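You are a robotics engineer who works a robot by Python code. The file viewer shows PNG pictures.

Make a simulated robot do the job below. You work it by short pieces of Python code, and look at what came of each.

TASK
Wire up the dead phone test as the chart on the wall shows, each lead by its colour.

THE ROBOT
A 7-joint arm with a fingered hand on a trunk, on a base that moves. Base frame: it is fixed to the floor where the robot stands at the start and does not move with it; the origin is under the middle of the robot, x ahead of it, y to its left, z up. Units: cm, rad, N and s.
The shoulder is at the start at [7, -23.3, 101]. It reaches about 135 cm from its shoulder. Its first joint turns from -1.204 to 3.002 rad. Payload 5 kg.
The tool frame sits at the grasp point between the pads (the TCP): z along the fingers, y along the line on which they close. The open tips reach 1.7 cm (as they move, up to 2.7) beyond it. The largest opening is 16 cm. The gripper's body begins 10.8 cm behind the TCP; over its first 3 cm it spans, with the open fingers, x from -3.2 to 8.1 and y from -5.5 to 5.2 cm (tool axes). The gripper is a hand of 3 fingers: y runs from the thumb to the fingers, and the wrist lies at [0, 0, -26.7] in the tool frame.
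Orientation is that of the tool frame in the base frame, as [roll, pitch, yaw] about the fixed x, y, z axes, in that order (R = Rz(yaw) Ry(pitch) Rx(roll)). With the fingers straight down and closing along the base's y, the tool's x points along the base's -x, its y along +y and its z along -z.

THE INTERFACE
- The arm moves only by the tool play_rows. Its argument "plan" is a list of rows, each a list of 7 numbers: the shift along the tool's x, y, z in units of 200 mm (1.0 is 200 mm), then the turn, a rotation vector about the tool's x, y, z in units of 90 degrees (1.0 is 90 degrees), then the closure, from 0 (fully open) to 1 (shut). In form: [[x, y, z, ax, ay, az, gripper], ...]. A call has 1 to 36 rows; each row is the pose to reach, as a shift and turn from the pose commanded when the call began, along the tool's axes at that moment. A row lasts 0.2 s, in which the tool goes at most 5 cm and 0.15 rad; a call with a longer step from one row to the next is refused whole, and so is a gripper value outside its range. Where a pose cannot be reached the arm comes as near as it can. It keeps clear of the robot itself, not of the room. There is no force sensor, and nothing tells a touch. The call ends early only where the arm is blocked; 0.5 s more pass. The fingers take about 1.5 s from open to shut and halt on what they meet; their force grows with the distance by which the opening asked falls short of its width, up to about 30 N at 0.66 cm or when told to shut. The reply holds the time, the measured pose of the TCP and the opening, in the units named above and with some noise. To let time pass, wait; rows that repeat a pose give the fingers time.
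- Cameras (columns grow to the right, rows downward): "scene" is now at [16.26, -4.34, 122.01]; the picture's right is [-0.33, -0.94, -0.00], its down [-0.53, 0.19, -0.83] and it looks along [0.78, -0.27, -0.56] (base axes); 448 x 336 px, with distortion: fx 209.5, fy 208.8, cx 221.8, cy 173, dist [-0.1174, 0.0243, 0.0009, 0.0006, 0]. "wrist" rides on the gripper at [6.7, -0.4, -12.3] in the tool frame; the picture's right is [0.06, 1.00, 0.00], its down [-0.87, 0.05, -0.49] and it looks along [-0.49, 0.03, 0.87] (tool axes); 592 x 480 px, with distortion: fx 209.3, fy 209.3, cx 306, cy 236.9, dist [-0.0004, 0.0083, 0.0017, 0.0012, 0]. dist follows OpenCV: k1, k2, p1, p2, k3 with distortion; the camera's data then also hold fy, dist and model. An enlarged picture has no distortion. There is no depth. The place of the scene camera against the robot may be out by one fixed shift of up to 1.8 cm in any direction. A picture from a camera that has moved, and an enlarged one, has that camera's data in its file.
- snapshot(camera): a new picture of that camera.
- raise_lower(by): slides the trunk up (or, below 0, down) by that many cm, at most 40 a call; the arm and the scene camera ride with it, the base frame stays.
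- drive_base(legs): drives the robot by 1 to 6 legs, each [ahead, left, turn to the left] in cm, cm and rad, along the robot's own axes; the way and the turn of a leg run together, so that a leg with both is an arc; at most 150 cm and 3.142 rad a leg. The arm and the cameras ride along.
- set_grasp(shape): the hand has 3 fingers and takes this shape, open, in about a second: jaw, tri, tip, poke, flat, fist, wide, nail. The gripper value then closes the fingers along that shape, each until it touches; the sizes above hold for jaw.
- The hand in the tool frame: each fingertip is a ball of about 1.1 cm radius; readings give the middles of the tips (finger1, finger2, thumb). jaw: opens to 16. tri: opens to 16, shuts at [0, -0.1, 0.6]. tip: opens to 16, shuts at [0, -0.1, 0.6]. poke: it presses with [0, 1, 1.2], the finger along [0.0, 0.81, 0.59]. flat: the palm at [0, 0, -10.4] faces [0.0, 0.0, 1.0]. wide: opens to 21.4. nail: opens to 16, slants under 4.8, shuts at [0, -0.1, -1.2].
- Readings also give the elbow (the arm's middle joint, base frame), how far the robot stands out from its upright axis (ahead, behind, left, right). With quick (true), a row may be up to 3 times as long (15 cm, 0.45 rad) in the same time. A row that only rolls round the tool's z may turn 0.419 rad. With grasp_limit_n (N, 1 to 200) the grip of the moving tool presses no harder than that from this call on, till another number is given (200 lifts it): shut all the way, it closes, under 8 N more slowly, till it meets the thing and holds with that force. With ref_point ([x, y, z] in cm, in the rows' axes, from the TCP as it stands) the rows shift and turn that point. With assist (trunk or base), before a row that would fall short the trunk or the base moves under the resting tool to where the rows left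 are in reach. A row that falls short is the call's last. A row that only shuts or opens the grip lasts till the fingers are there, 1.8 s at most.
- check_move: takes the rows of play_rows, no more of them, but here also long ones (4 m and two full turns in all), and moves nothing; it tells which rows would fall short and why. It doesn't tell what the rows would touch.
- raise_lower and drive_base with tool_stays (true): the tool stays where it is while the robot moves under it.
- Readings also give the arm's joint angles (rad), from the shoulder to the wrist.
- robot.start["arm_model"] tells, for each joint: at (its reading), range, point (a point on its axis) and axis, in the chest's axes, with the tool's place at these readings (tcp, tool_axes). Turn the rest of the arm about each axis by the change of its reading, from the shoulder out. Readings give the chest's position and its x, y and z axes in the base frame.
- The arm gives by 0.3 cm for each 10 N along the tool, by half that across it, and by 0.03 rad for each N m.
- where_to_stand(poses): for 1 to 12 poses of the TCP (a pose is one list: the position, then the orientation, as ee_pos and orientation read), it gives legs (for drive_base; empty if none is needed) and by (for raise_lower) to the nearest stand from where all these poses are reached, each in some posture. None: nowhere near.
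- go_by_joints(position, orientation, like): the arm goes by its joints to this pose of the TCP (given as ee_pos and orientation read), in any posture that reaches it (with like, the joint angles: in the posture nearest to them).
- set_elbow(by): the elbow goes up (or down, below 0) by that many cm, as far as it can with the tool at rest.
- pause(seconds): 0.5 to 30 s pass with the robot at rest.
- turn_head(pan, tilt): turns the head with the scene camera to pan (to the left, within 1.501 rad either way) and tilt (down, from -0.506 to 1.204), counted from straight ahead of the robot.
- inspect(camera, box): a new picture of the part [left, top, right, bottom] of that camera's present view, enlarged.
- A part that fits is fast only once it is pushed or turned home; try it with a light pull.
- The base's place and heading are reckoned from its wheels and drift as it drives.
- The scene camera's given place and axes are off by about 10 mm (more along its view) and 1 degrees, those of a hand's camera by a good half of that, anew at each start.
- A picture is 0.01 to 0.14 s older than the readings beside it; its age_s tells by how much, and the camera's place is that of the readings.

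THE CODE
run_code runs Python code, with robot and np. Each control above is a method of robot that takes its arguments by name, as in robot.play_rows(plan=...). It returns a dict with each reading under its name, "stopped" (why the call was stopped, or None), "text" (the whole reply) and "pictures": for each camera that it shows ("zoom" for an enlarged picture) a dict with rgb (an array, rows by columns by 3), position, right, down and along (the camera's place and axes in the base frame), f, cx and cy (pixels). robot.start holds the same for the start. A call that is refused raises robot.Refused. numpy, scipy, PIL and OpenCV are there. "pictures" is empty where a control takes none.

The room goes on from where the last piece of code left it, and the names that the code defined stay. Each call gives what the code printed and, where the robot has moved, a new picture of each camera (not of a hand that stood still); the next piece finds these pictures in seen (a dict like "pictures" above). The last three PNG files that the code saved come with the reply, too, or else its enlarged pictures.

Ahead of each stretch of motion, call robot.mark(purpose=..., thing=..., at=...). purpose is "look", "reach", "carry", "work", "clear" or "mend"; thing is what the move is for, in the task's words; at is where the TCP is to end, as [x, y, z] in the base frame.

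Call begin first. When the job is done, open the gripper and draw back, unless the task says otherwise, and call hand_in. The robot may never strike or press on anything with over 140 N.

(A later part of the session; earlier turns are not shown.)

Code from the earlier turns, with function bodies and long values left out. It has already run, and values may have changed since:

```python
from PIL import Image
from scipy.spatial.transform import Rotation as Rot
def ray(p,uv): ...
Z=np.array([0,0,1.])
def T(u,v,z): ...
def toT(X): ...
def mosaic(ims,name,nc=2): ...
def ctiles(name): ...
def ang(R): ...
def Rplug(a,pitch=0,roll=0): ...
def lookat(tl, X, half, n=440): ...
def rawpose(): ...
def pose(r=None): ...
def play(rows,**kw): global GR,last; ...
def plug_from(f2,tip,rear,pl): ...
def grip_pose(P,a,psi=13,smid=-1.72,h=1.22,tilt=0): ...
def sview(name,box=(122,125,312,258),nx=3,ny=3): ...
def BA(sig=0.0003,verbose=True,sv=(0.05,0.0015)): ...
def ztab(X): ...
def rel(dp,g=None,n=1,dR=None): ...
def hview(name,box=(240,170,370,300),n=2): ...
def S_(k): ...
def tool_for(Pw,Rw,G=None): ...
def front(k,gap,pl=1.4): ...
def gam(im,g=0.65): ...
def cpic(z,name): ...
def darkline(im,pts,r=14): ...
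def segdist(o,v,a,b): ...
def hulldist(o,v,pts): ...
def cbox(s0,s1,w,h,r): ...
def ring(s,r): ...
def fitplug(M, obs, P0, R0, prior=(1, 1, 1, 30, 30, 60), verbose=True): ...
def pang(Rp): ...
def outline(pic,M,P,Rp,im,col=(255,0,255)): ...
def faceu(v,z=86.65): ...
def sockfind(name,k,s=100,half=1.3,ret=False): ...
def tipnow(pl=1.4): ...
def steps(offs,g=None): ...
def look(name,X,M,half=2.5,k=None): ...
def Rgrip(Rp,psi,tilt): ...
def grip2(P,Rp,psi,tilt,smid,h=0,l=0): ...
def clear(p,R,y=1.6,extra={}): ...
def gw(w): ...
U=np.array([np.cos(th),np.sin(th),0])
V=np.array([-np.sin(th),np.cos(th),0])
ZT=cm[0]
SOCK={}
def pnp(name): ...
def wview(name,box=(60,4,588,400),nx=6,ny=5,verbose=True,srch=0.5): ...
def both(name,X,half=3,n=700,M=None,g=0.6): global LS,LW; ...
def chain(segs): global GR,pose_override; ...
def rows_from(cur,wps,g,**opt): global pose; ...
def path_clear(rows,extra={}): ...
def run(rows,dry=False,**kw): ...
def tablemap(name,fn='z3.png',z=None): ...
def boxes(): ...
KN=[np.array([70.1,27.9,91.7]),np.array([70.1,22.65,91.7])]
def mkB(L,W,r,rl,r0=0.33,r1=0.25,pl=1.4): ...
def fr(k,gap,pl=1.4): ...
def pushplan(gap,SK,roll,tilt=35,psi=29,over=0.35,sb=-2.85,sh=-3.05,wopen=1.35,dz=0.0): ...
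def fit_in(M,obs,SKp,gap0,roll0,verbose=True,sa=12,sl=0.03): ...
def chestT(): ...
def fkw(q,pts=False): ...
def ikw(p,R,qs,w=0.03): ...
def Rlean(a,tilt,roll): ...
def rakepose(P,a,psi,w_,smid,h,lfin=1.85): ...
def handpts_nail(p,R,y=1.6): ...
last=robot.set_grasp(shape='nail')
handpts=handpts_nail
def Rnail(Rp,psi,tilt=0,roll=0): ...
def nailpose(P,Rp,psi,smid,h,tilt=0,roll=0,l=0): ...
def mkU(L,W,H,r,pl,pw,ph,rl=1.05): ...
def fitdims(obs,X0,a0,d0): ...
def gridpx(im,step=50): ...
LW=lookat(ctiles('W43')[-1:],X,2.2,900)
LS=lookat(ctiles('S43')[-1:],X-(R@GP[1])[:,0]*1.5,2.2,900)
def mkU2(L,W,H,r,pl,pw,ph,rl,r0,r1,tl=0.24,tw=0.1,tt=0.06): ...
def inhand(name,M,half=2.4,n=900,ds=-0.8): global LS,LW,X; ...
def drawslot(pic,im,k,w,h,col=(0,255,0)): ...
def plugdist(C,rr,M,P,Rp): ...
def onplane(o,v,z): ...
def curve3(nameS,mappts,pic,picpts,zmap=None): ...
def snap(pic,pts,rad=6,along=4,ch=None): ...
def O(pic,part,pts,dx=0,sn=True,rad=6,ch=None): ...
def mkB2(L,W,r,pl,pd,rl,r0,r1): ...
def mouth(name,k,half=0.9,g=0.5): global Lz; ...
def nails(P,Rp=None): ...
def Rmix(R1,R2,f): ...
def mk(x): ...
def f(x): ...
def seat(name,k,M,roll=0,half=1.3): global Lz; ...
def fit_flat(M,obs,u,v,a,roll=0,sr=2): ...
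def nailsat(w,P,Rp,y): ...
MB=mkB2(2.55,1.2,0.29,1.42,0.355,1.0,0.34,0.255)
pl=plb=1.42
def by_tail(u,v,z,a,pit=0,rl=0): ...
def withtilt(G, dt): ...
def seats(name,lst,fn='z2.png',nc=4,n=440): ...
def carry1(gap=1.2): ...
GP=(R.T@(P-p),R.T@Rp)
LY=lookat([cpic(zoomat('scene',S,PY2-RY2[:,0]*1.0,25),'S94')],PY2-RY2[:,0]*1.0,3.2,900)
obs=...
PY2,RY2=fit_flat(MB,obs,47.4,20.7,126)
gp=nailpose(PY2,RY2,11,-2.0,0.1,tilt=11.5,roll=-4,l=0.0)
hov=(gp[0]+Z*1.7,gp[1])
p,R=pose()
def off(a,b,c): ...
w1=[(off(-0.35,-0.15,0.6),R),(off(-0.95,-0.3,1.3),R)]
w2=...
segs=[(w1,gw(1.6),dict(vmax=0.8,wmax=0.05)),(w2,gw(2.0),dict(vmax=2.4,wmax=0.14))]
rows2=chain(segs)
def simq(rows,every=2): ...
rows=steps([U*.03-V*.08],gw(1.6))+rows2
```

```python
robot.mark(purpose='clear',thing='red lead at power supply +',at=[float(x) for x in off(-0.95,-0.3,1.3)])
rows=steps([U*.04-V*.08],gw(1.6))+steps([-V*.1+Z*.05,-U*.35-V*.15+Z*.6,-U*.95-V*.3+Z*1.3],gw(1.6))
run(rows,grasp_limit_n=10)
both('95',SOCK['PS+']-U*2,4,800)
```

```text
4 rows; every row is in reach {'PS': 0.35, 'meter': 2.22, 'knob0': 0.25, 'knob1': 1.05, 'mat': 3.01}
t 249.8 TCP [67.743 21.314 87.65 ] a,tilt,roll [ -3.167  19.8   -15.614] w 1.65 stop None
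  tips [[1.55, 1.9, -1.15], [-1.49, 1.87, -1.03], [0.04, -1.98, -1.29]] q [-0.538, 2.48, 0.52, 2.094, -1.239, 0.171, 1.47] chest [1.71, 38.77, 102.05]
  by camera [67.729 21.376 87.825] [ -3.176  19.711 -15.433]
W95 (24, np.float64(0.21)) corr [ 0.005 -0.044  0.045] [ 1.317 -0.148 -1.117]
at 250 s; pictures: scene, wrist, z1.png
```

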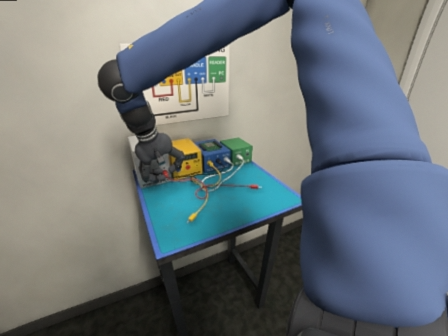

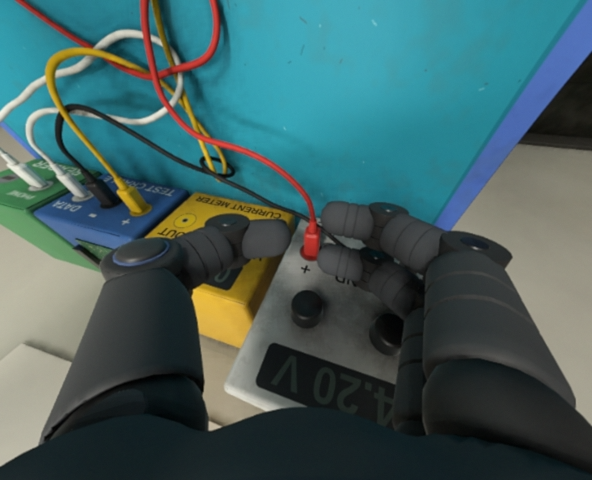

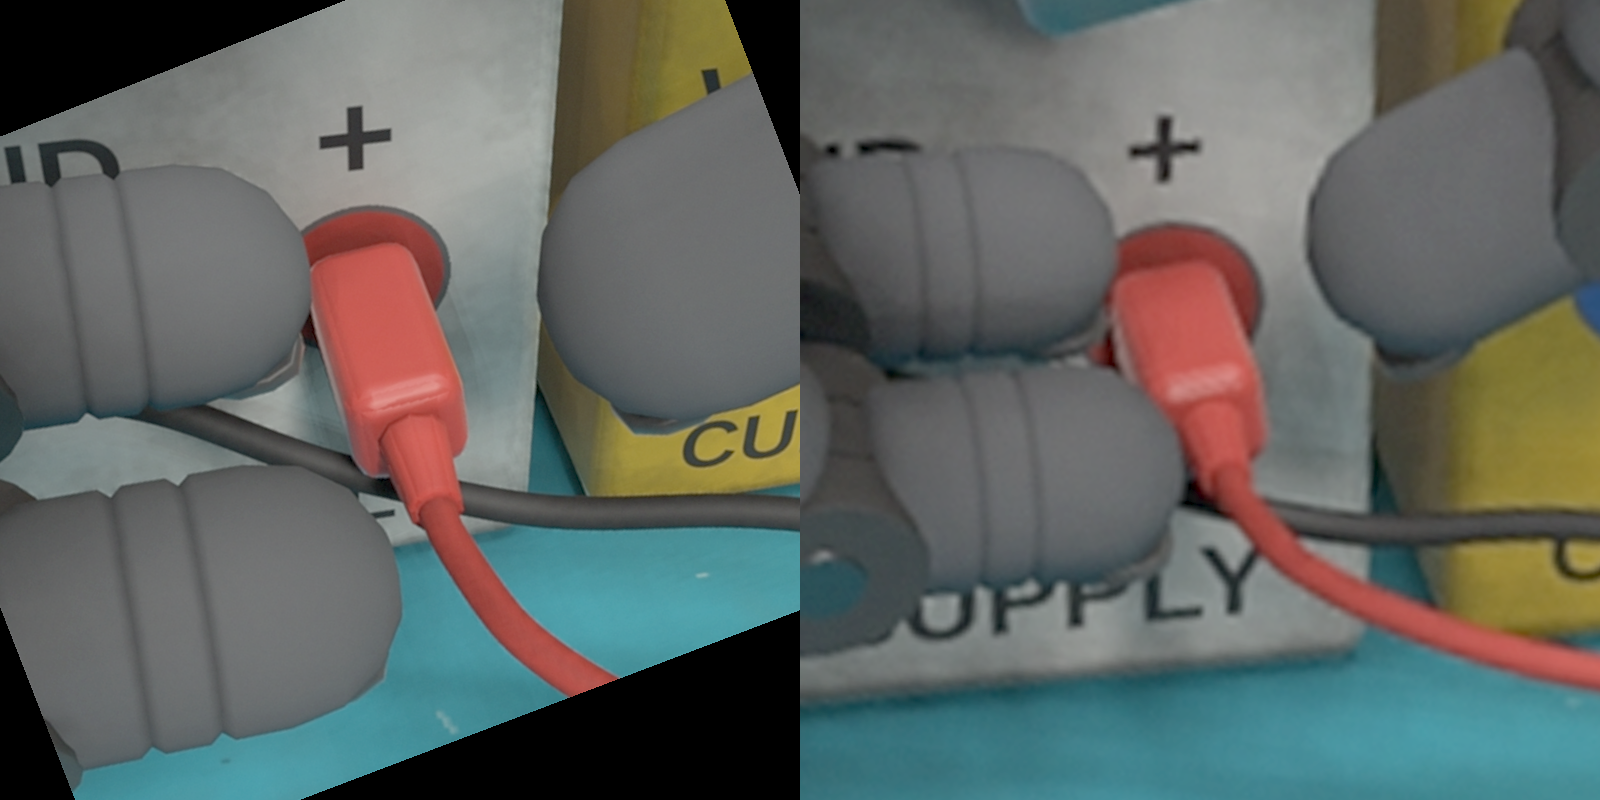

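```python
robot.mark(purpose='reach',thing='yellow lead, loose plug',at=[float(x) for x in gp[0]])
w2=[(off(-2.2,-0.3,2.5),Rlean(-2,18.5,-14)),(off(-5.5,-0.3,4.2),Rlean(8,13,-9)),(T(57.5,21,91.5),Rlean(45,6,-3)),(T(52,19.8,90),Rlean(100,8,-3)),(gp[0]+Z*3.6,Rmix(Rlean(100,8,-3),gp[1],0.85)),hov]
rows=chain([(w2,gw(2.0),dict(vmax=2.4,wmax=0.14))])
run(rows)
both('96',PY2-RY2[:,0]*1.3,3.2,900)
mosaic([gridpx(outline(l,MB,PY2,RY2,gam(l['rgb'],0.8))) for l in (LW,LS)],'z1.png'); tablemap('S96'); nails(PY2,RY2)
```

```text
21 rows; every row is in reach {'PS': 1.82, 'knob0': 0.77, 'knob1': 0.98, 'mat': 1.71}
t 254.6 TCP [48.939 18.553 84.15 ] a,tilt,roll [135.197  10.146  -6.239] w 1.9 stop None
  tips [[1.47, 2.02, -1.16], [-1.47, 2.01, -1.13], [-0.03, -2.17, -1.27]] q [-0.195, 2.016, 0.354, 2.334, -1.148, 0.49, -0.969] chest [1.58, 38.61, 102.03]
  by camera [48.872 18.537 84.135] [135.256  10.092  -6.094]
W96 (13, np.float64(0.39)) corr [-0.067 -0.05  -0.098] [1.217 0.881 0.757]
rear ball [-4.72  1.76  2.09] nail front corner [-3.8   1.04  1.35]
front ball [-1.88  2.34  2.59] nail front corner [-0.96  1.62  1.85]
thumb ball [-2.51 -2.03  2.9 ] nail front corner [-1.85 -1.2   1.75]
at 255 s; pictures: scene, wrist, z1.png, z3.png
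```

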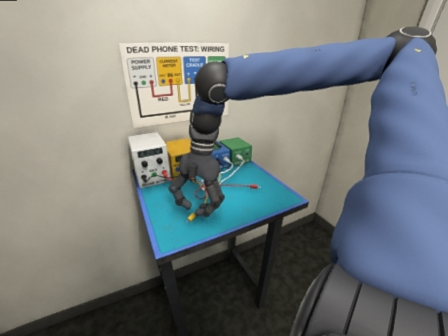

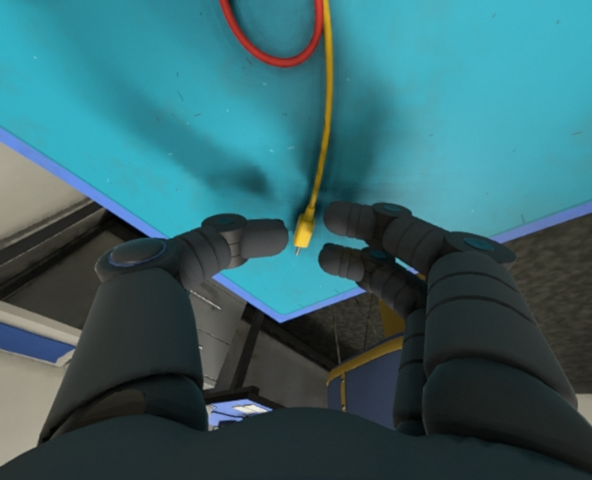

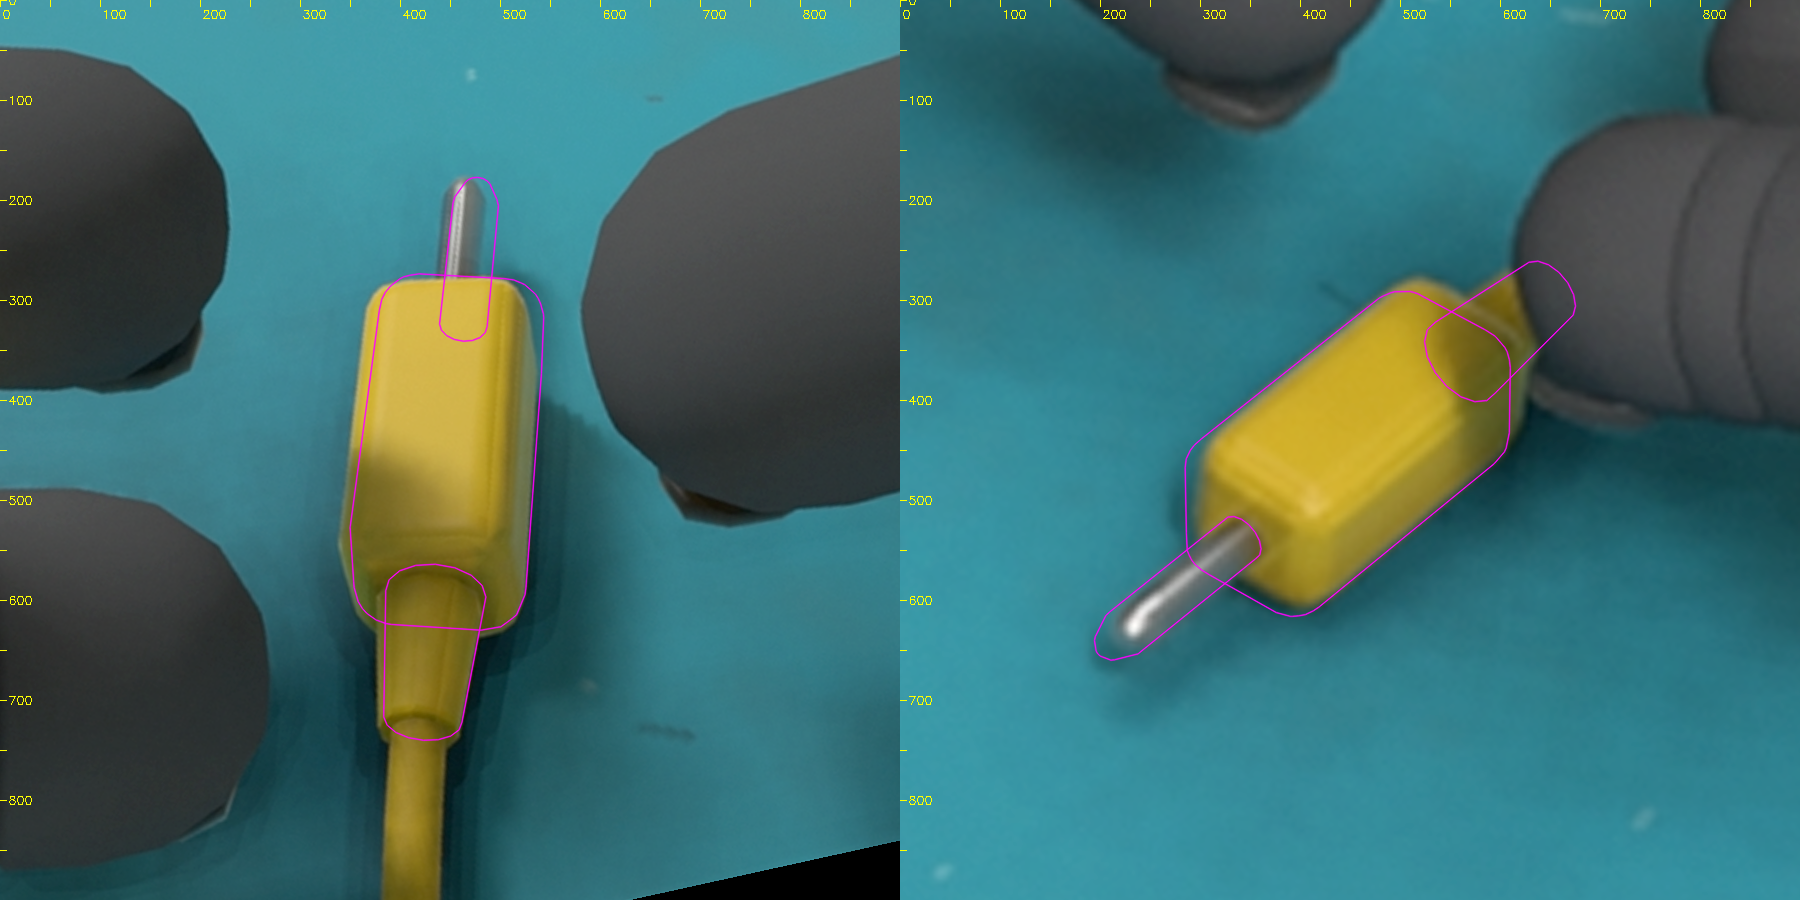

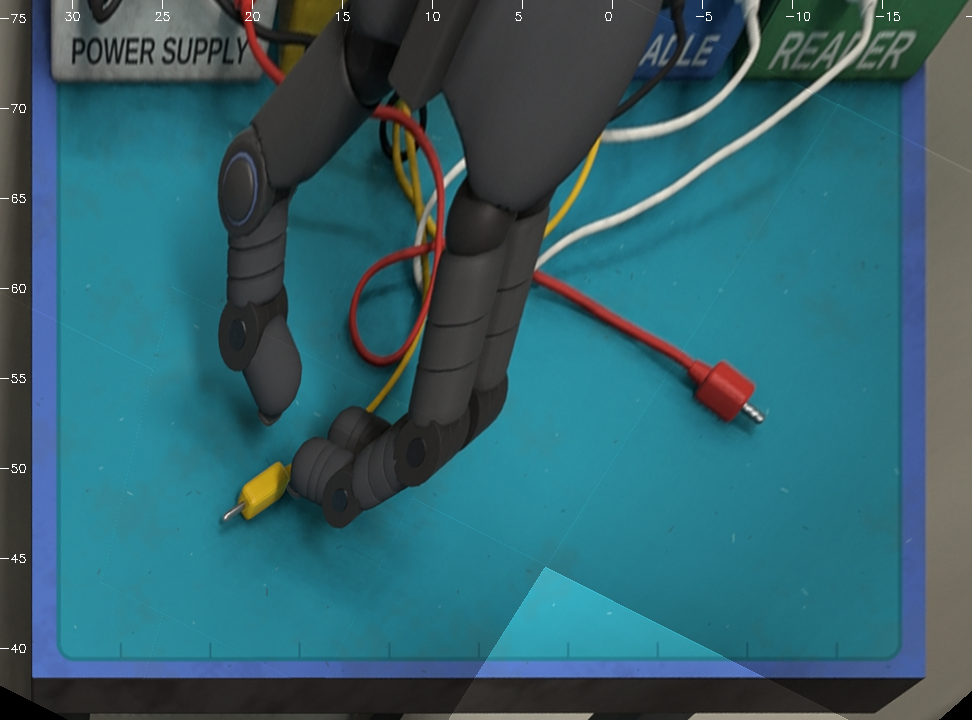

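```python
obs=[O(LW,'body',[(366,305),(358,380),(348,470),(340,545),(355,605),(400,280),(490,279),(522,292),(535,370),(530,470),(524,570),(505,630)],ch=0),
     O(LW,'pin',[(443,205),(439,260),(464,176),(487,205),(485,260)],sn=False),
     O(LW,'rel',[(378,660),(379,720),(473,670),(462,725)],ch=0),
     O(LS,'body',[(1203,470),(1203,510),(1222,425),(1300,362),(1370,305),(1418,277),(1450,288),(1520,430),(1450,497),(1380,553),(1308,606),(1270,595)],900,ch=0),
     O(LS,'pin',[(1113,630),(1135,590),(1180,556),(1150,640),(1200,603)],900,sn=False)]
PY2,RY2=fit_flat(MB,obs,47.5,20.6,125)
mosaic([gridpx(outline(l,MB,PY2,RY2,gam(l['rgb'],0.8))) for l in (LW,LS)],'z1.png')
gp=nailpose(PY2,RY2,11,-2.0,0.1,tilt=11.5,roll=-4,l=0.0)
print(toT(gp[0]),ang(gp[1]),clear(*gp,2.1)); nailsat(gp,PY2,RY2,2.05)
```

```text
res [ 0.01  0.01 -0.    0.   -0.    0.    0.02 -0.01 -0.    0.01  0.02  0.   -0.   -0.01  0.02 -0.01  0.01  0.04  0.02  0.03  0.03 -0.    0.   -0.01  0.    0.01
  0.01  0.03  0.01  0.01  0.01  0.01  0.04 -0.01  0.01 -0.   -0.01 -0.01]
front [47.5   20.603 82.796] tip [46.685 21.766 82.801] a,pitch,roll [125.036   0.227  -5.418] sig [0.006 0.01  0.01 ] [0.196 0.421 1.323]
[49.125 18.445 82.55 ] [135.988   9.926 -11.473] {'mat': -0.32}
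  rear ball [-4.76  1.71  0.39] nail corner [-3.84  0.98 -0.34]
  front ball [-1.88  2.32  0.99] nail corner [-0.96  1.6   0.25]
  thumb ball [-2.56 -2.06  1.25] nail corner [-1.89 -1.24  0.11]
at 255 s; pictures: z1.png
```

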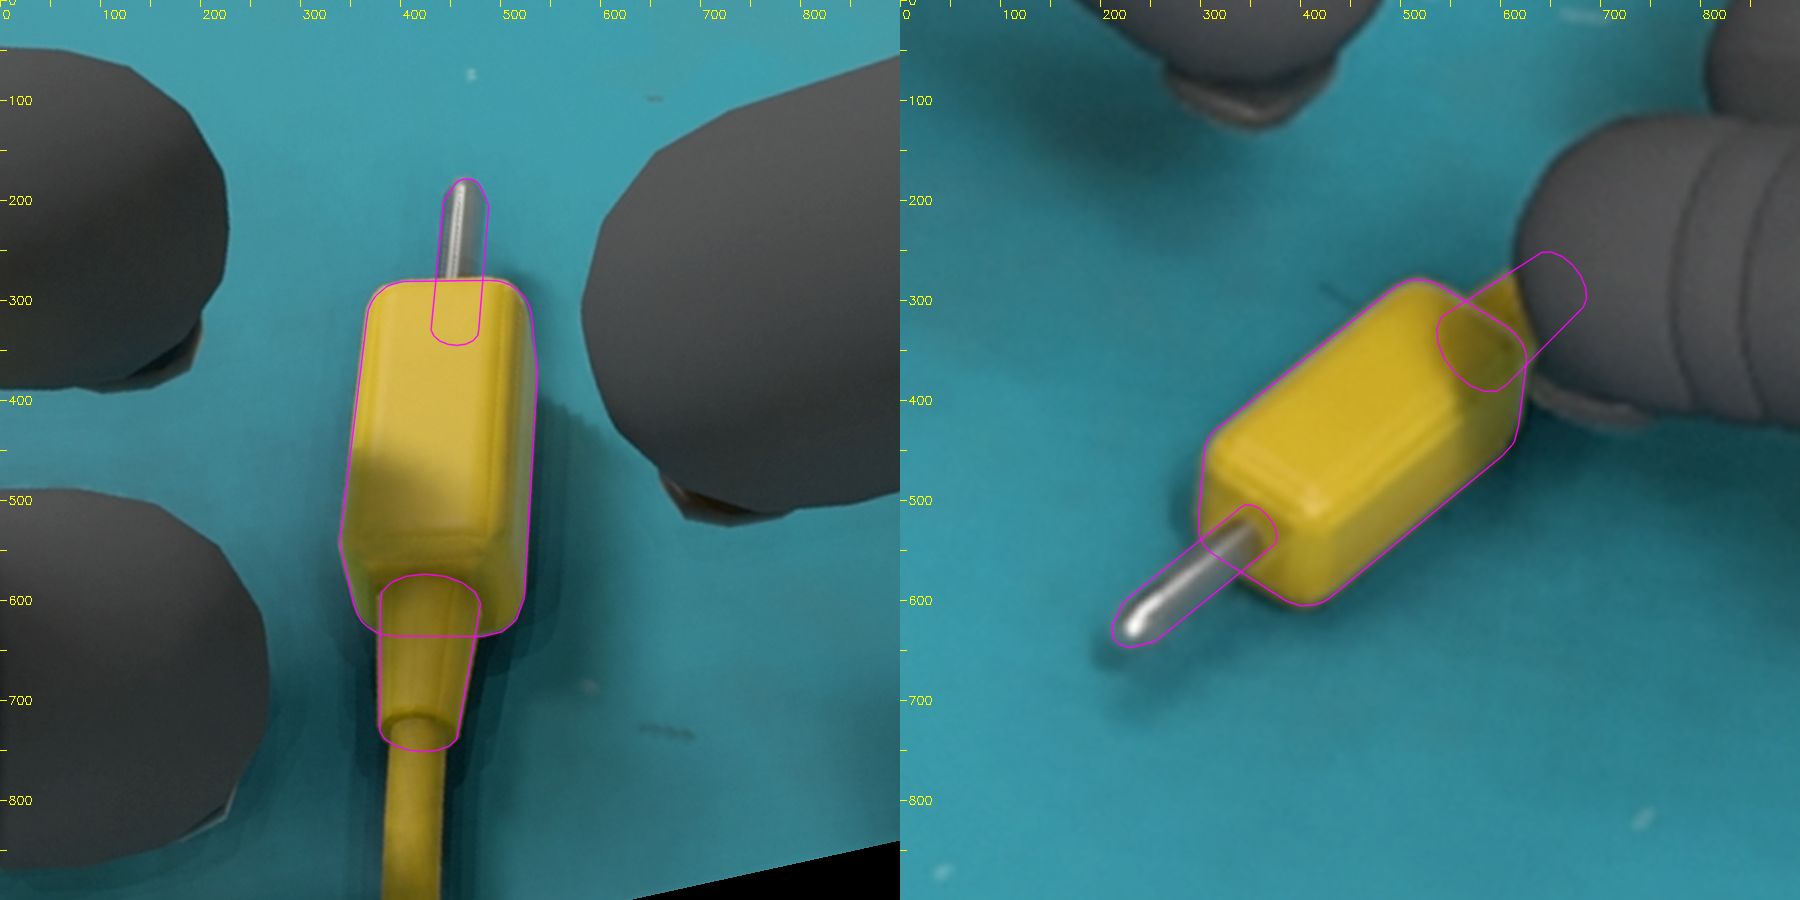

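```python
PY2f=T(*toT(PY2)[:2],ZT+0.62); RY2f=Rplug(pang(RY2)[0],0,0)
gp=nailpose(PY2f,RY2f,11,-2.0,0.1,tilt=11.5,roll=-4,l=0.0)
print(toT(gp[0]),ang(gp[1]),clear(*gp,2.05))
robot.mark(purpose='reach',thing='yellow lead, loose plug',at=[float(x) for x in gp[0]])
run(chain([([(gp[0]+Z*0.6,gp[1]),gp],None,dict(vmax=0.7,wmax=0.05))]))
both('97',PY2-RY2[:,0]*1.3,3.2,900)
mosaic([gridpx(outline(l,MB,PY2,RY2,gam(l['rgb'],0.8))) for l in (LW,LS)],'z1.png'); nails(PY2f,RY2f)
```

```text
[49.107 18.432 82.503] [135.875  10.601  -6.109] {'mat': 0.01}
5 rows; every row is in reach {'mat': 0.0}
t 255.9 TCP [49.106 18.566 82.51 ] a,tilt,roll [135.619  10.142  -6.127] w 1.9 stop None
  tips [[1.47, 2.02, -1.16], [-1.47, 2.01, -1.13], [-0.03, -2.17, -1.27]] q [-0.222, 2.011, 0.344, 2.334, -1.133, 0.461, -0.981] chest [1.58, 38.61, 102.03]
  by camera [49.064 18.51  82.506] [135.617  10.178  -5.912]
W97 (12, np.float64(0.26)) corr [-0.015 -0.061 -0.073] [ 1.656  0.262 -1.4  ]
rear ball [-4.73  1.64  0.44] nail front corner [-3.82  0.92 -0.31]
front ball [-1.88  2.22  0.92] nail front corner [-0.98  1.49  0.17]
thumb ball [-2.53 -2.15  1.24] nail front corner [-1.87 -1.33  0.09]
at 256 s; pictures: scene, wrist, z1.png
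```

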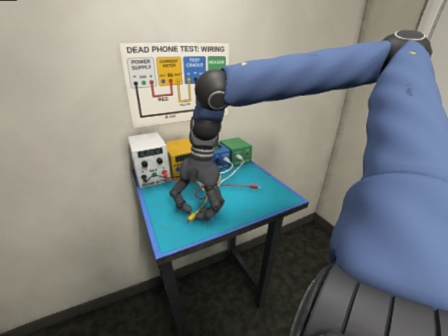

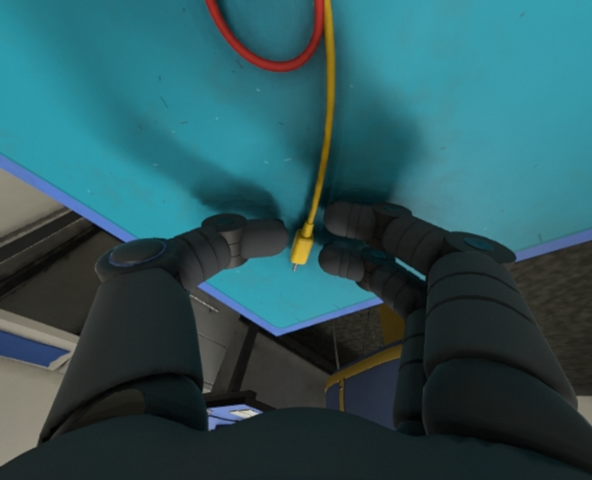

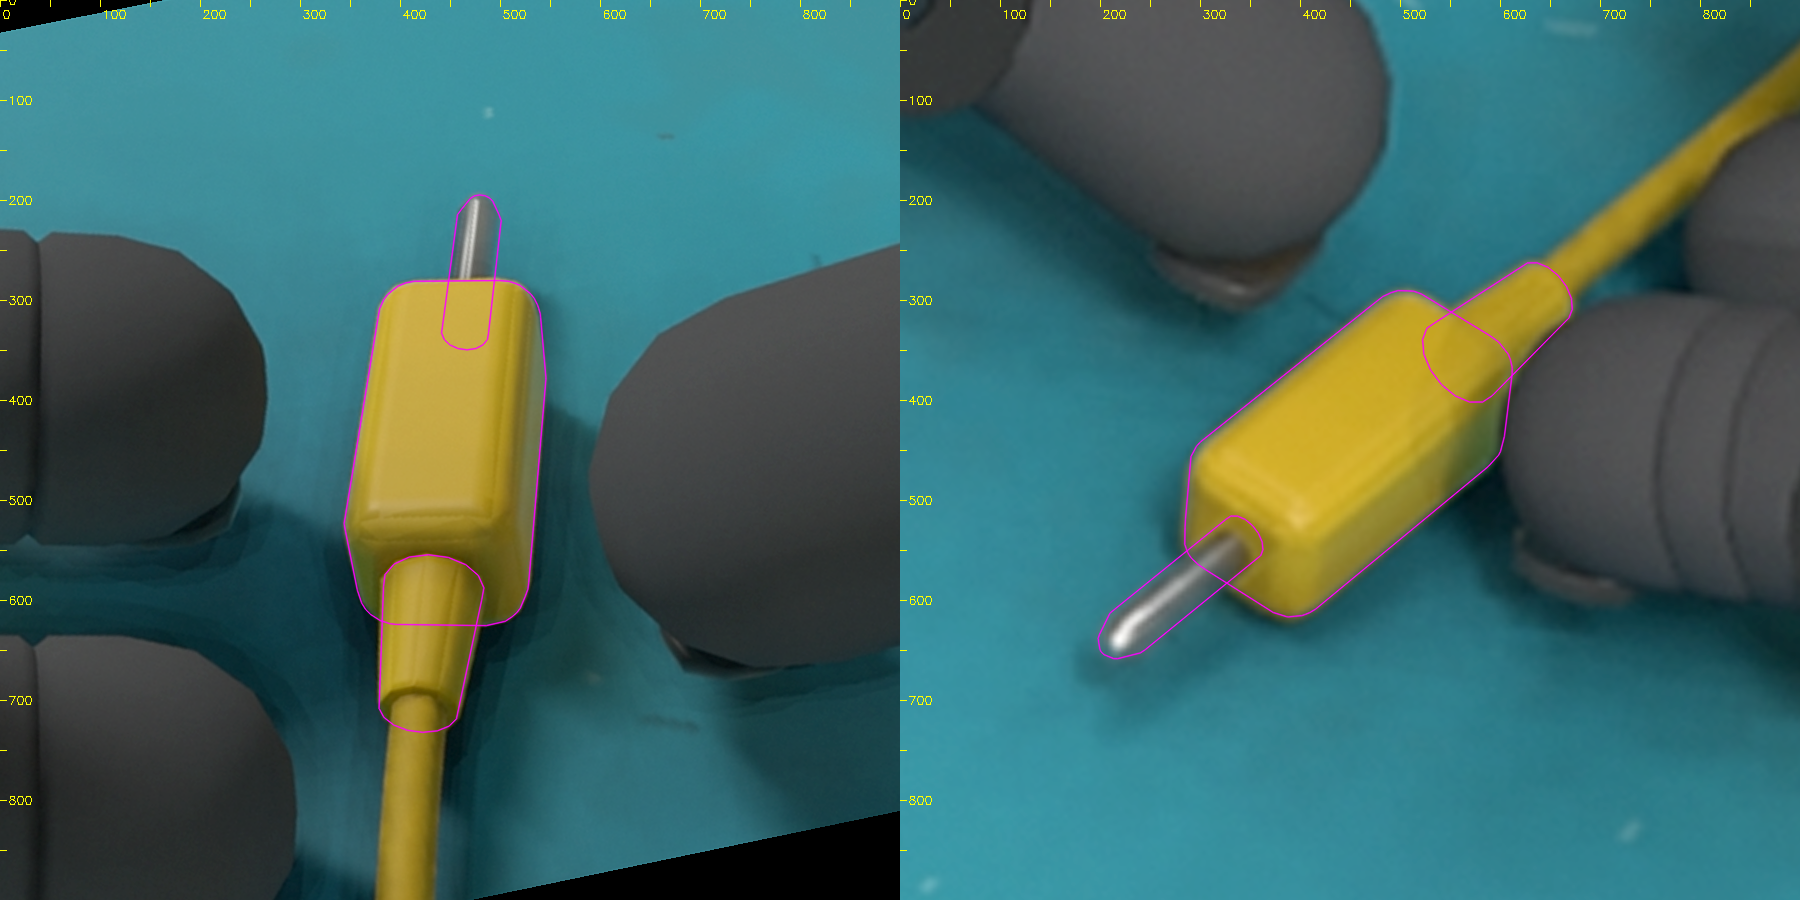

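```python
play([[0,0,0,0,0,0,1.0]],grasp_limit_n=6)
p,R=pose()
robot.mark(purpose='carry',thing='yellow lead to meter OUT',at=[float(x) for x in SOCK['OUT']-U*4.8])
play(steps([Z*0.2,Z*0.6,Z*1.3,Z*2.2]),grasp_limit_n=18)
inhand('98',MB,half=2.6,ds=-0.6)
```

```text
t 257.2 TCP [49.106 18.566 82.55 ] a,tilt,roll [135.619  10.142  -6.127] w 0.17 stop None
  tips [[1.47, 0.64, -1.13], [-1.44, 1.2, -1.22], [-0.03, -1.67, -1.35]] q [-0.222, 2.009, 0.344, 2.334, -1.133, 0.461, -0.981] chest [1.57, 38.62, 102.03]
  by camera [49.06  18.513 82.548] [135.596  10.184  -5.941]
t 258.8 TCP [49.152 18.423 84.65 ] a,tilt,roll [135.619  10.142  -6.127] w 0.0 stop None
  tips [[1.47, 0.61, -1.21], [-1.53, 1.18, -1.03], [0.05, -1.51, -1.3]] q [-0.187, 2.021, 0.353, 2.327, -1.15, 0.503, -0.981] chest [1.56, 38.62, 102.03]
  by camera [48.921 18.475 84.753] [135.657  10.137  -6.176]
W98 (12, np.float64(0.25)) corr [-0.078 -0.168 -0.045] [0.963 0.596 1.653]
at 259 s; pictures: scene, wrist, z1.png
```

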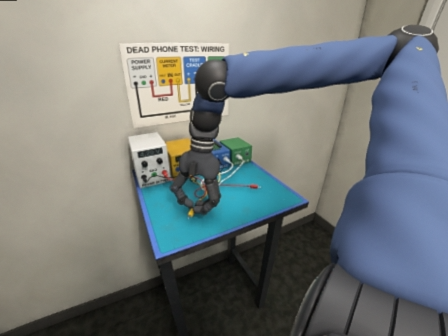

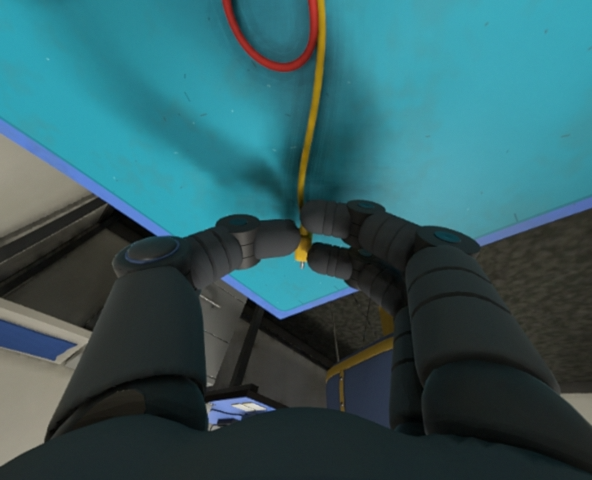

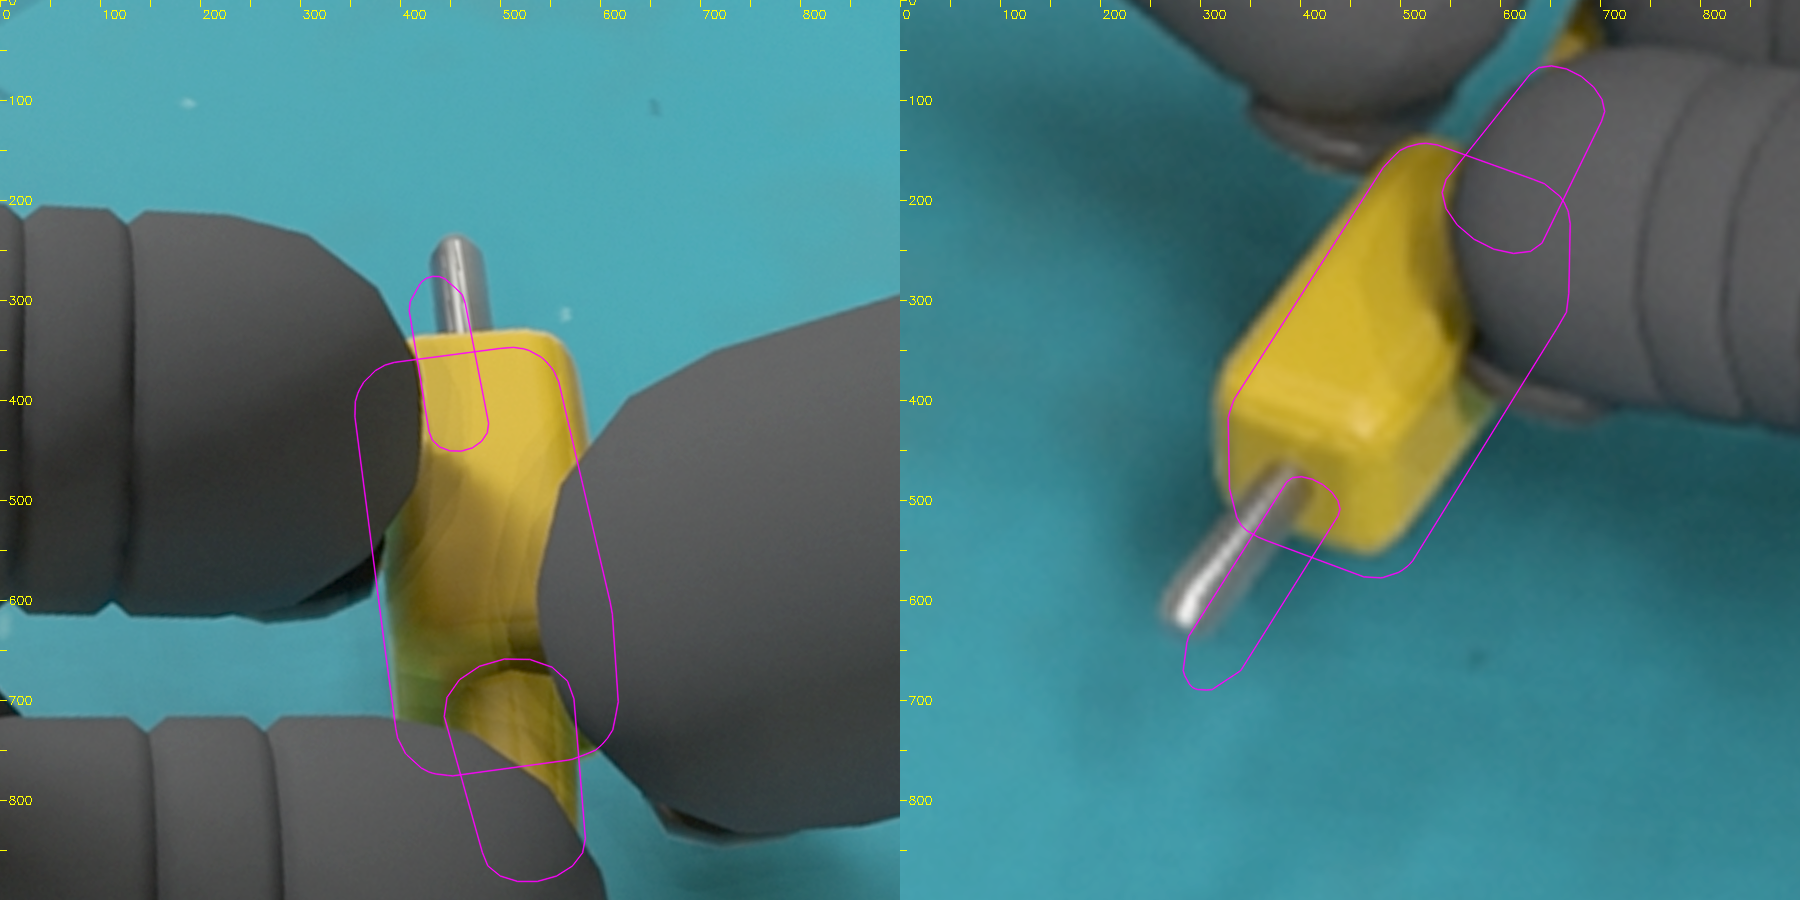

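```python
p,R=pose()
obs=[O(LW,'body',[(415,339),(470,333),(530,329),(560,339),(577,375),(587,435),(384,590),(391,650),(397,705)],ch=0),
     O(LW,'pin',[(431,268),(437,320),(457,234),(484,266),(491,315)],sn=False),
     O(LS,'body',[(1213,420),(1216,490),(1230,358),(1300,267),(1350,202),(1420,137),(1470,450),(1420,517),(1370,553),(1325,545)],900,ch=0),
     O(LS,'pin',[(1163,610),(1177,572),(1225,510),(1190,634),(1230,607),(1275,548)],900,sn=False)]
P,Rp=fitplug(MB,obs,p+R@GP[0],R@GP[1],prior=(0.5,0.5,0.5,10,10,10))
mosaic([gridpx(outline(l,MB,P,Rp,gam(l['rgb'],0.7))) for l in (LW,LS)],'z1.png'); nails(P,Rp)
GP=(R.T@(P-p),R.T@Rp); print(GP)
for rl in (0,-4,-8,-12):
    sp=tool_for(SOCK['OUT'],Rplug(0,0,rl)); print(rl,ang(sp[1]),clear(*sp),'C+',plugdist(*handpts(*sp,1.5),MB,SOCK['C+'],Rplug(0,0,-9)),'C-',plugdist(*handpts(*sp,1.5),MB,SOCK['C-'],Rplug(0,0,-23)))
```

```text
res [ 0.   -0.   -0.01 -0.01 -0.02 -0.02 -0.01  0.    0.01 -0.01 -0.01  0.   -0.02 -0.01  0.02  0.01  0.02  0.03  0.01  0.02  0.03  0.03  0.01  0.01 -0.01  0.01
  0.01 -0.03 -0.    0.  ]
front [47.152 20.393 84.596] tip [46.132 21.378 84.511] a,pitch,roll [136.01   -3.462  -1.627] sig [0.007 0.011 0.011] [0.352 0.641 1.756]
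rear ball [-4.47  0.76  0.7 ] nail front corner [-3.68 -0.11 -0.02]
front ball [-1.51  1.33  1.18] nail front corner [-0.71  0.46  0.46]
thumb ball [-3.14 -1.34  1.29] nail front corner [-2.27 -0.63  0.2 ]
(array([-2.712, -0.035,  0.571]), array([[-0.973, -0.005, -0.232],
       [ 0.013,  0.997, -0.077],
       [ 0.232, -0.078, -0.97 ]]))
0 [-0.772 13.523 -4.431] {'PS': 2.82, 'meter': 0.41, 'cradle': 1.98, 'mat': 4.04} C+ 0.6186409651917963 C- 3.353793834479092
-4 [-0.778 13.681 -8.431] {'PS': 2.57, 'meter': 0.41, 'cradle': 1.98, 'mat': 3.87} C+ 0.8928943006077454 C- 3.6649998918794737
-8 [ -0.788  13.908 -12.431] {'PS': 2.36, 'meter': 0.41, 'cradle': 1.98, 'mat': 3.56} C+ 1.1729598679442121 C- 3.95857388295748
-12 [ -0.802  14.21  -16.43 ] {'PS': 2.18, 'meter': 0.41, 'cradle': 1.98, 'mat': 3.24} C+ 1.4560372578915532 C- 4.222326543588493
at 259 s; pictures: z1.png
```

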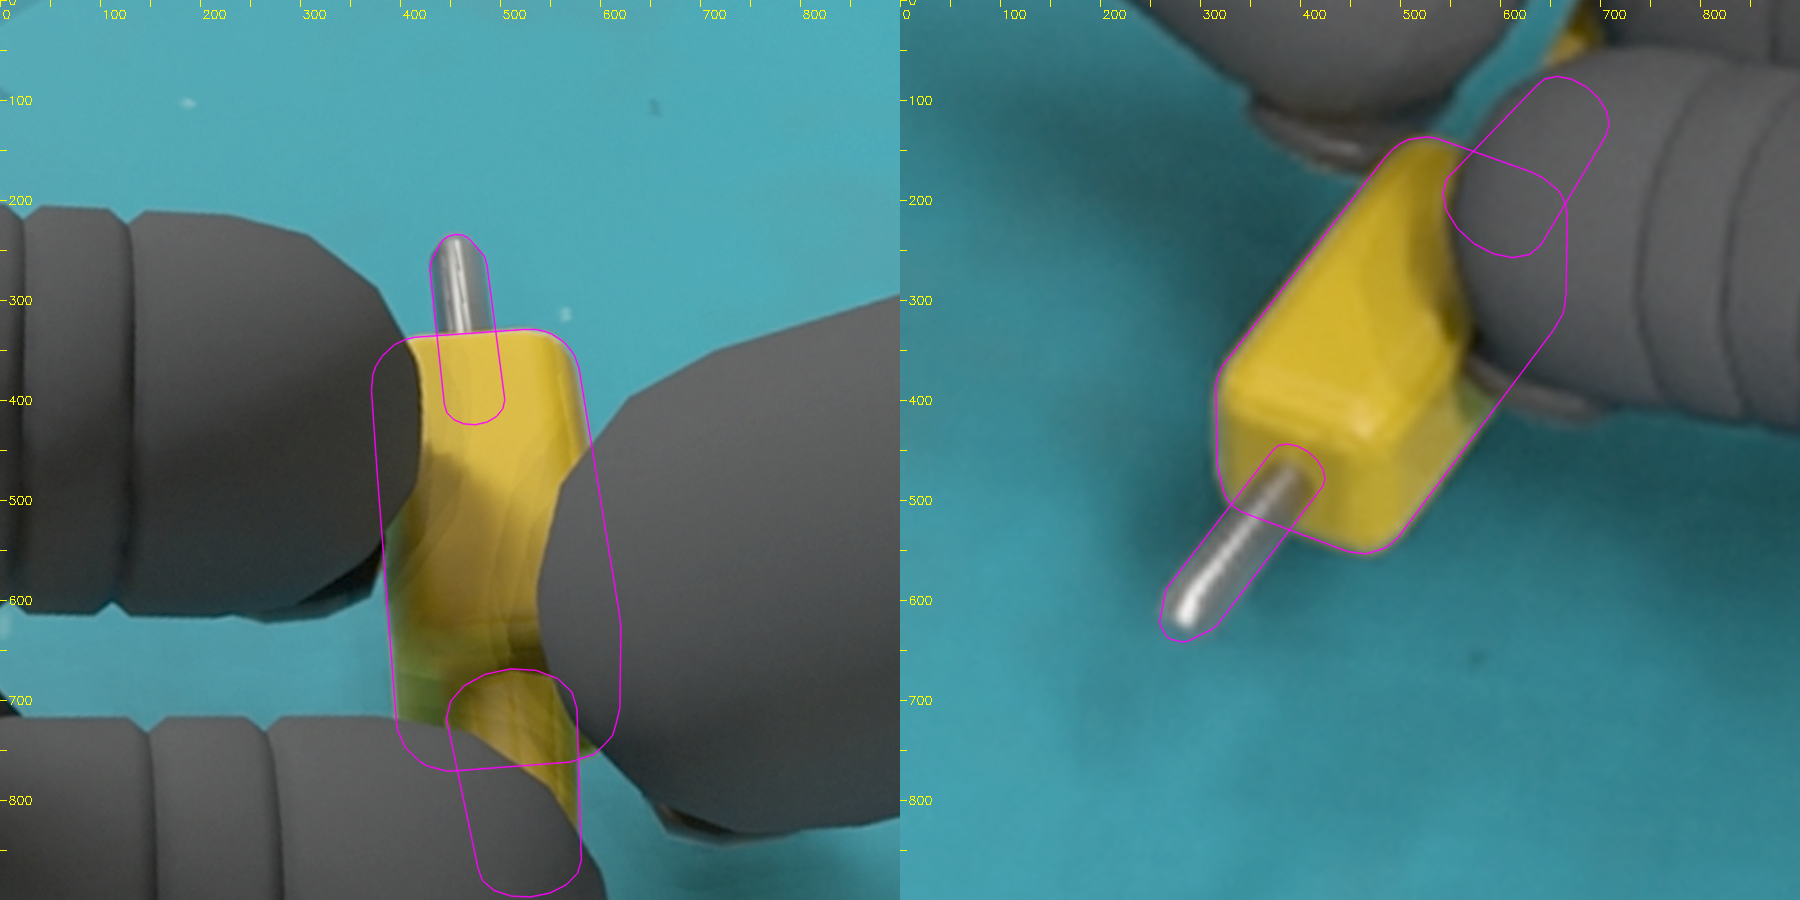

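```python
Xc=T(63,11,84.5)
A=lookat(ctiles('W95')[:-1],Xc,11,900); B=lookat(ctiles('S95')[:-1],Xc,11,900)
mosaic([gridpx(gam(l['rgb'],0.7)) for l in (A,B)],'z1.png')
print(toT(A['position']),toT(B['position']))
```

```text
[57.579 24.177 97.254] [  3.19   32.796 123.826]
at 259 s; pictures: z1.png
```

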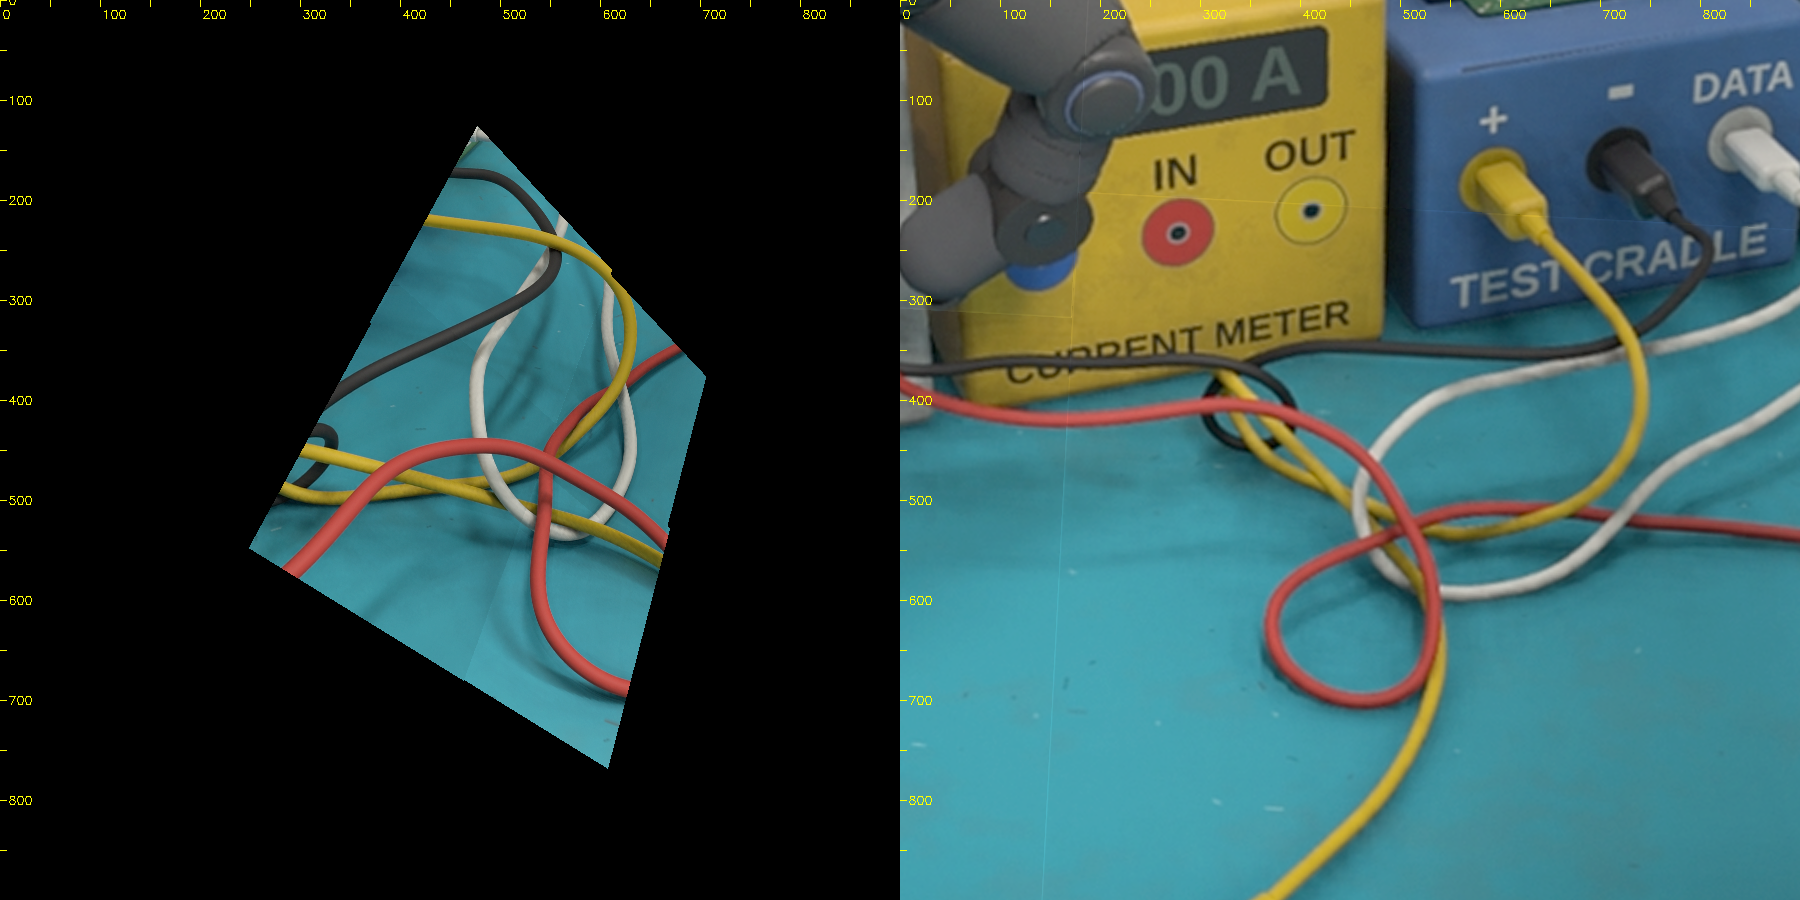

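```python
def tri_curve(PA,ptsA,PB,ptsB):
    # for each point of B: nearest meeting with the polyline of A
    pa=np.array(ptsA,float); t=np.linspace(0,len(pa)-1,400); da=np.c_[np.interp(t,range(len(pa)),pa[:,0]),np.interp(t,range(len(pa)),pa[:,1])]
    ra=[ray(PA,q) for q in da]; out=[]
    for q in ptsB:
        o,v=ray(PB,q); best=None
        for o2,v2 in ra:
            n=np.cross(v,v2); dd=abs((o2-o)@n)/np.linalg.norm(n)
            s=np.cross(o2-o,v2)@n/(n@n); X_=o+v*s
            if ZT-0.3<X_[2]<91 and (best is None or dd<best[0]): best=(dd,X_)
        if best: out.append(best[1]); print(q,round(best[0],2),toT(best[1]).round(1))
    return np.array(out)
print('red'); CR=tri_curve(A,[(290,575),(340,520),(390,470),(440,450),(490,445),(550,460),(620,505),(668,548)],B,[(200,417),(300,406),(380,408),(440,436),(490,485),(520,540),(532,600)])
print('black'); CB=tri_curve(A,[(325,405),(360,376),(440,340),(520,300),(553,260),(535,210),(490,176)],B,[(400,352),(500,348),(600,352),(700,348),(770,305),(805,250)])
print('yellow'); CY=tri_curve(A,[(428,220),(520,232),(590,255),(625,300),(620,380),(570,445),(500,478),(400,490),(320,497),(283,488)],B,[(690,290),(730,345),(738,420),(690,490),(600,527),(450,495),(380,467),(345,425)])
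```

```text
red
(200, 417) 0.01 [63.5 17.1 86.4]
(300, 406) 0.0 [58.4 16.2 89.4]
(380, 408) 0.0 [61.1 13.4 87.3]
(440, 436) 0.08 [61.7 11.7 85.8]
(490, 485) 0.0 [64.9  9.2 82. ]
(520, 540) 0.0 [59.3 10.6 84.1]
(532, 600) 0.0 [57.8 10.9 83.4]
black
(400, 352) 0.0 [65.5 11.4 86. ]
(500, 348) 0.0 [63.6  9.5 86.7]
(600, 352) 0.0 [62.6  7.3 86.8]
(700, 348) 0.0 [62.6  4.6 86.3]
(770, 305) 0.0 [63.7  2.2 86.5]
(805, 250) 0.01 [65.9  0.2 86.6]
yellow
(690, 290) 0.01 [64.5  4.1 86.9]
(730, 345) 0.0 [61.9  4.1 86.7]
(738, 420) 0.01 [60.3  4.6 85.6]
(690, 490) 0.01 [59.9  6.  84.1]
(600, 527) 0.01 [60.7  8.  83. ]
(450, 495) 0.0 [63.9 10.7 82.6]
(380, 467) 0.02 [66.6 11.6 82. ]
(345, 425) 0.0 [61.8 14.1 86.5]
at 259 s; pictures: none, as the robot has not moved
```

```python
rl=-4
w=[by_tail(50.8,17.6,86.8,124,-3,-2),by_tail(53.3,17,88.6,95,-2,-2),by_tail(57.3,15,89.4,58,-1,-3),by_tail(61.3,11.8,89.3,22,0,-4),by_tail(64.2,9.5,88.5,4,1,rl),tool_for(fr('OUT',1.0,pl)+Z*0.65,Rplug(0,2,rl)),tool_for(fr('OUT',0.65,pl)+Z*0.2,Rplug(0,2,rl))]
for a in w: print(toT(a[0]),ang(a[1]),clear(*a),round(plugdist(*handpts(*a,1.5),MB,SOCK['C+'],Rplug(0,0,-9)),2),round(plugdist(*handpts(*a,1.5),MB,SOCK['PS+'],Rplug(0,0,-12)),2))
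rows=chain([(w,None,dict(vmax=2.2,wmax=0.12))])
simq(rows,3); run(rows,dry=True)
```

```text
[50.315 18.207 86.677] [123.565  10.558  -6.463] {'mat': 4.22} 17.37 12.63
[53.17  17.768 88.491] [94.452 11.57  -6.454] {'mat': 6.01} 16.17 11.16
[57.66  15.693 89.303] [57.355 12.62  -7.443] {'mat': 6.76} 11.35 11.05
[62.001 12.148 89.216] [21.222 13.681 -8.431] {'mat': 6.56} 7.33 8.33
[64.975  9.614 88.429] [ 3.074 14.701 -8.416] {'mat': 5.74} 4.58 6.74
[66.303  9.065 87.078] [-1.074 15.721 -8.399] {'meter': 2.88, 'mat': 4.36} 2.86 5.59
[66.653  9.065 86.628] [-1.074 15.721 -8.399] {'meter': 2.53, 'mat': 3.91} 2.34 5.19
0 [49.3 18.4 85.2] [133.  10.  -6.] [-0.12  2.13  0.2   2.32 -1.    0.52 -0.94]
3 [51.2 18.1 87.4] [115.  11.  -7.] [-0.06  2.13  0.18  2.31 -1.    0.5  -0.63]
6 [53.1 17.8 88.5] [95. 12. -6.] [-0.05  2.13  0.19  2.3  -1.01  0.45 -0.3 ]
9 [55.4 16.9 89.1] [75. 12. -7.] [-0.06  2.15  0.2   2.29 -1.02  0.38  0.03]
12 [57.9 15.6 89.3] [56. 13. -8.] [-0.09  2.17  0.21  2.27 -1.04  0.31  0.35]
15 [60.1 13.8 89.3] [36. 13. -8.] [-0.13  2.21  0.22  2.24 -1.08  0.26  0.67]
18 [62.8 11.5 89.1] [16. 14. -8.] [-0.19  2.26  0.23  2.19 -1.11  0.24  0.97]
21 [66.2  9.1 87.2] [-1. 16. -8.] [-0.28  2.28  0.22  2.11 -1.13  0.2   1.21]
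22 [66.7  9.1 86.6] [-1. 16. -8.] [-0.3   2.28  0.23  2.1  -1.13  0.19  1.21]
23 rows; every row is in reach {'mat': 2.75, 'meter': 2.53}
at 259 s; pictures: scene, wrist
```

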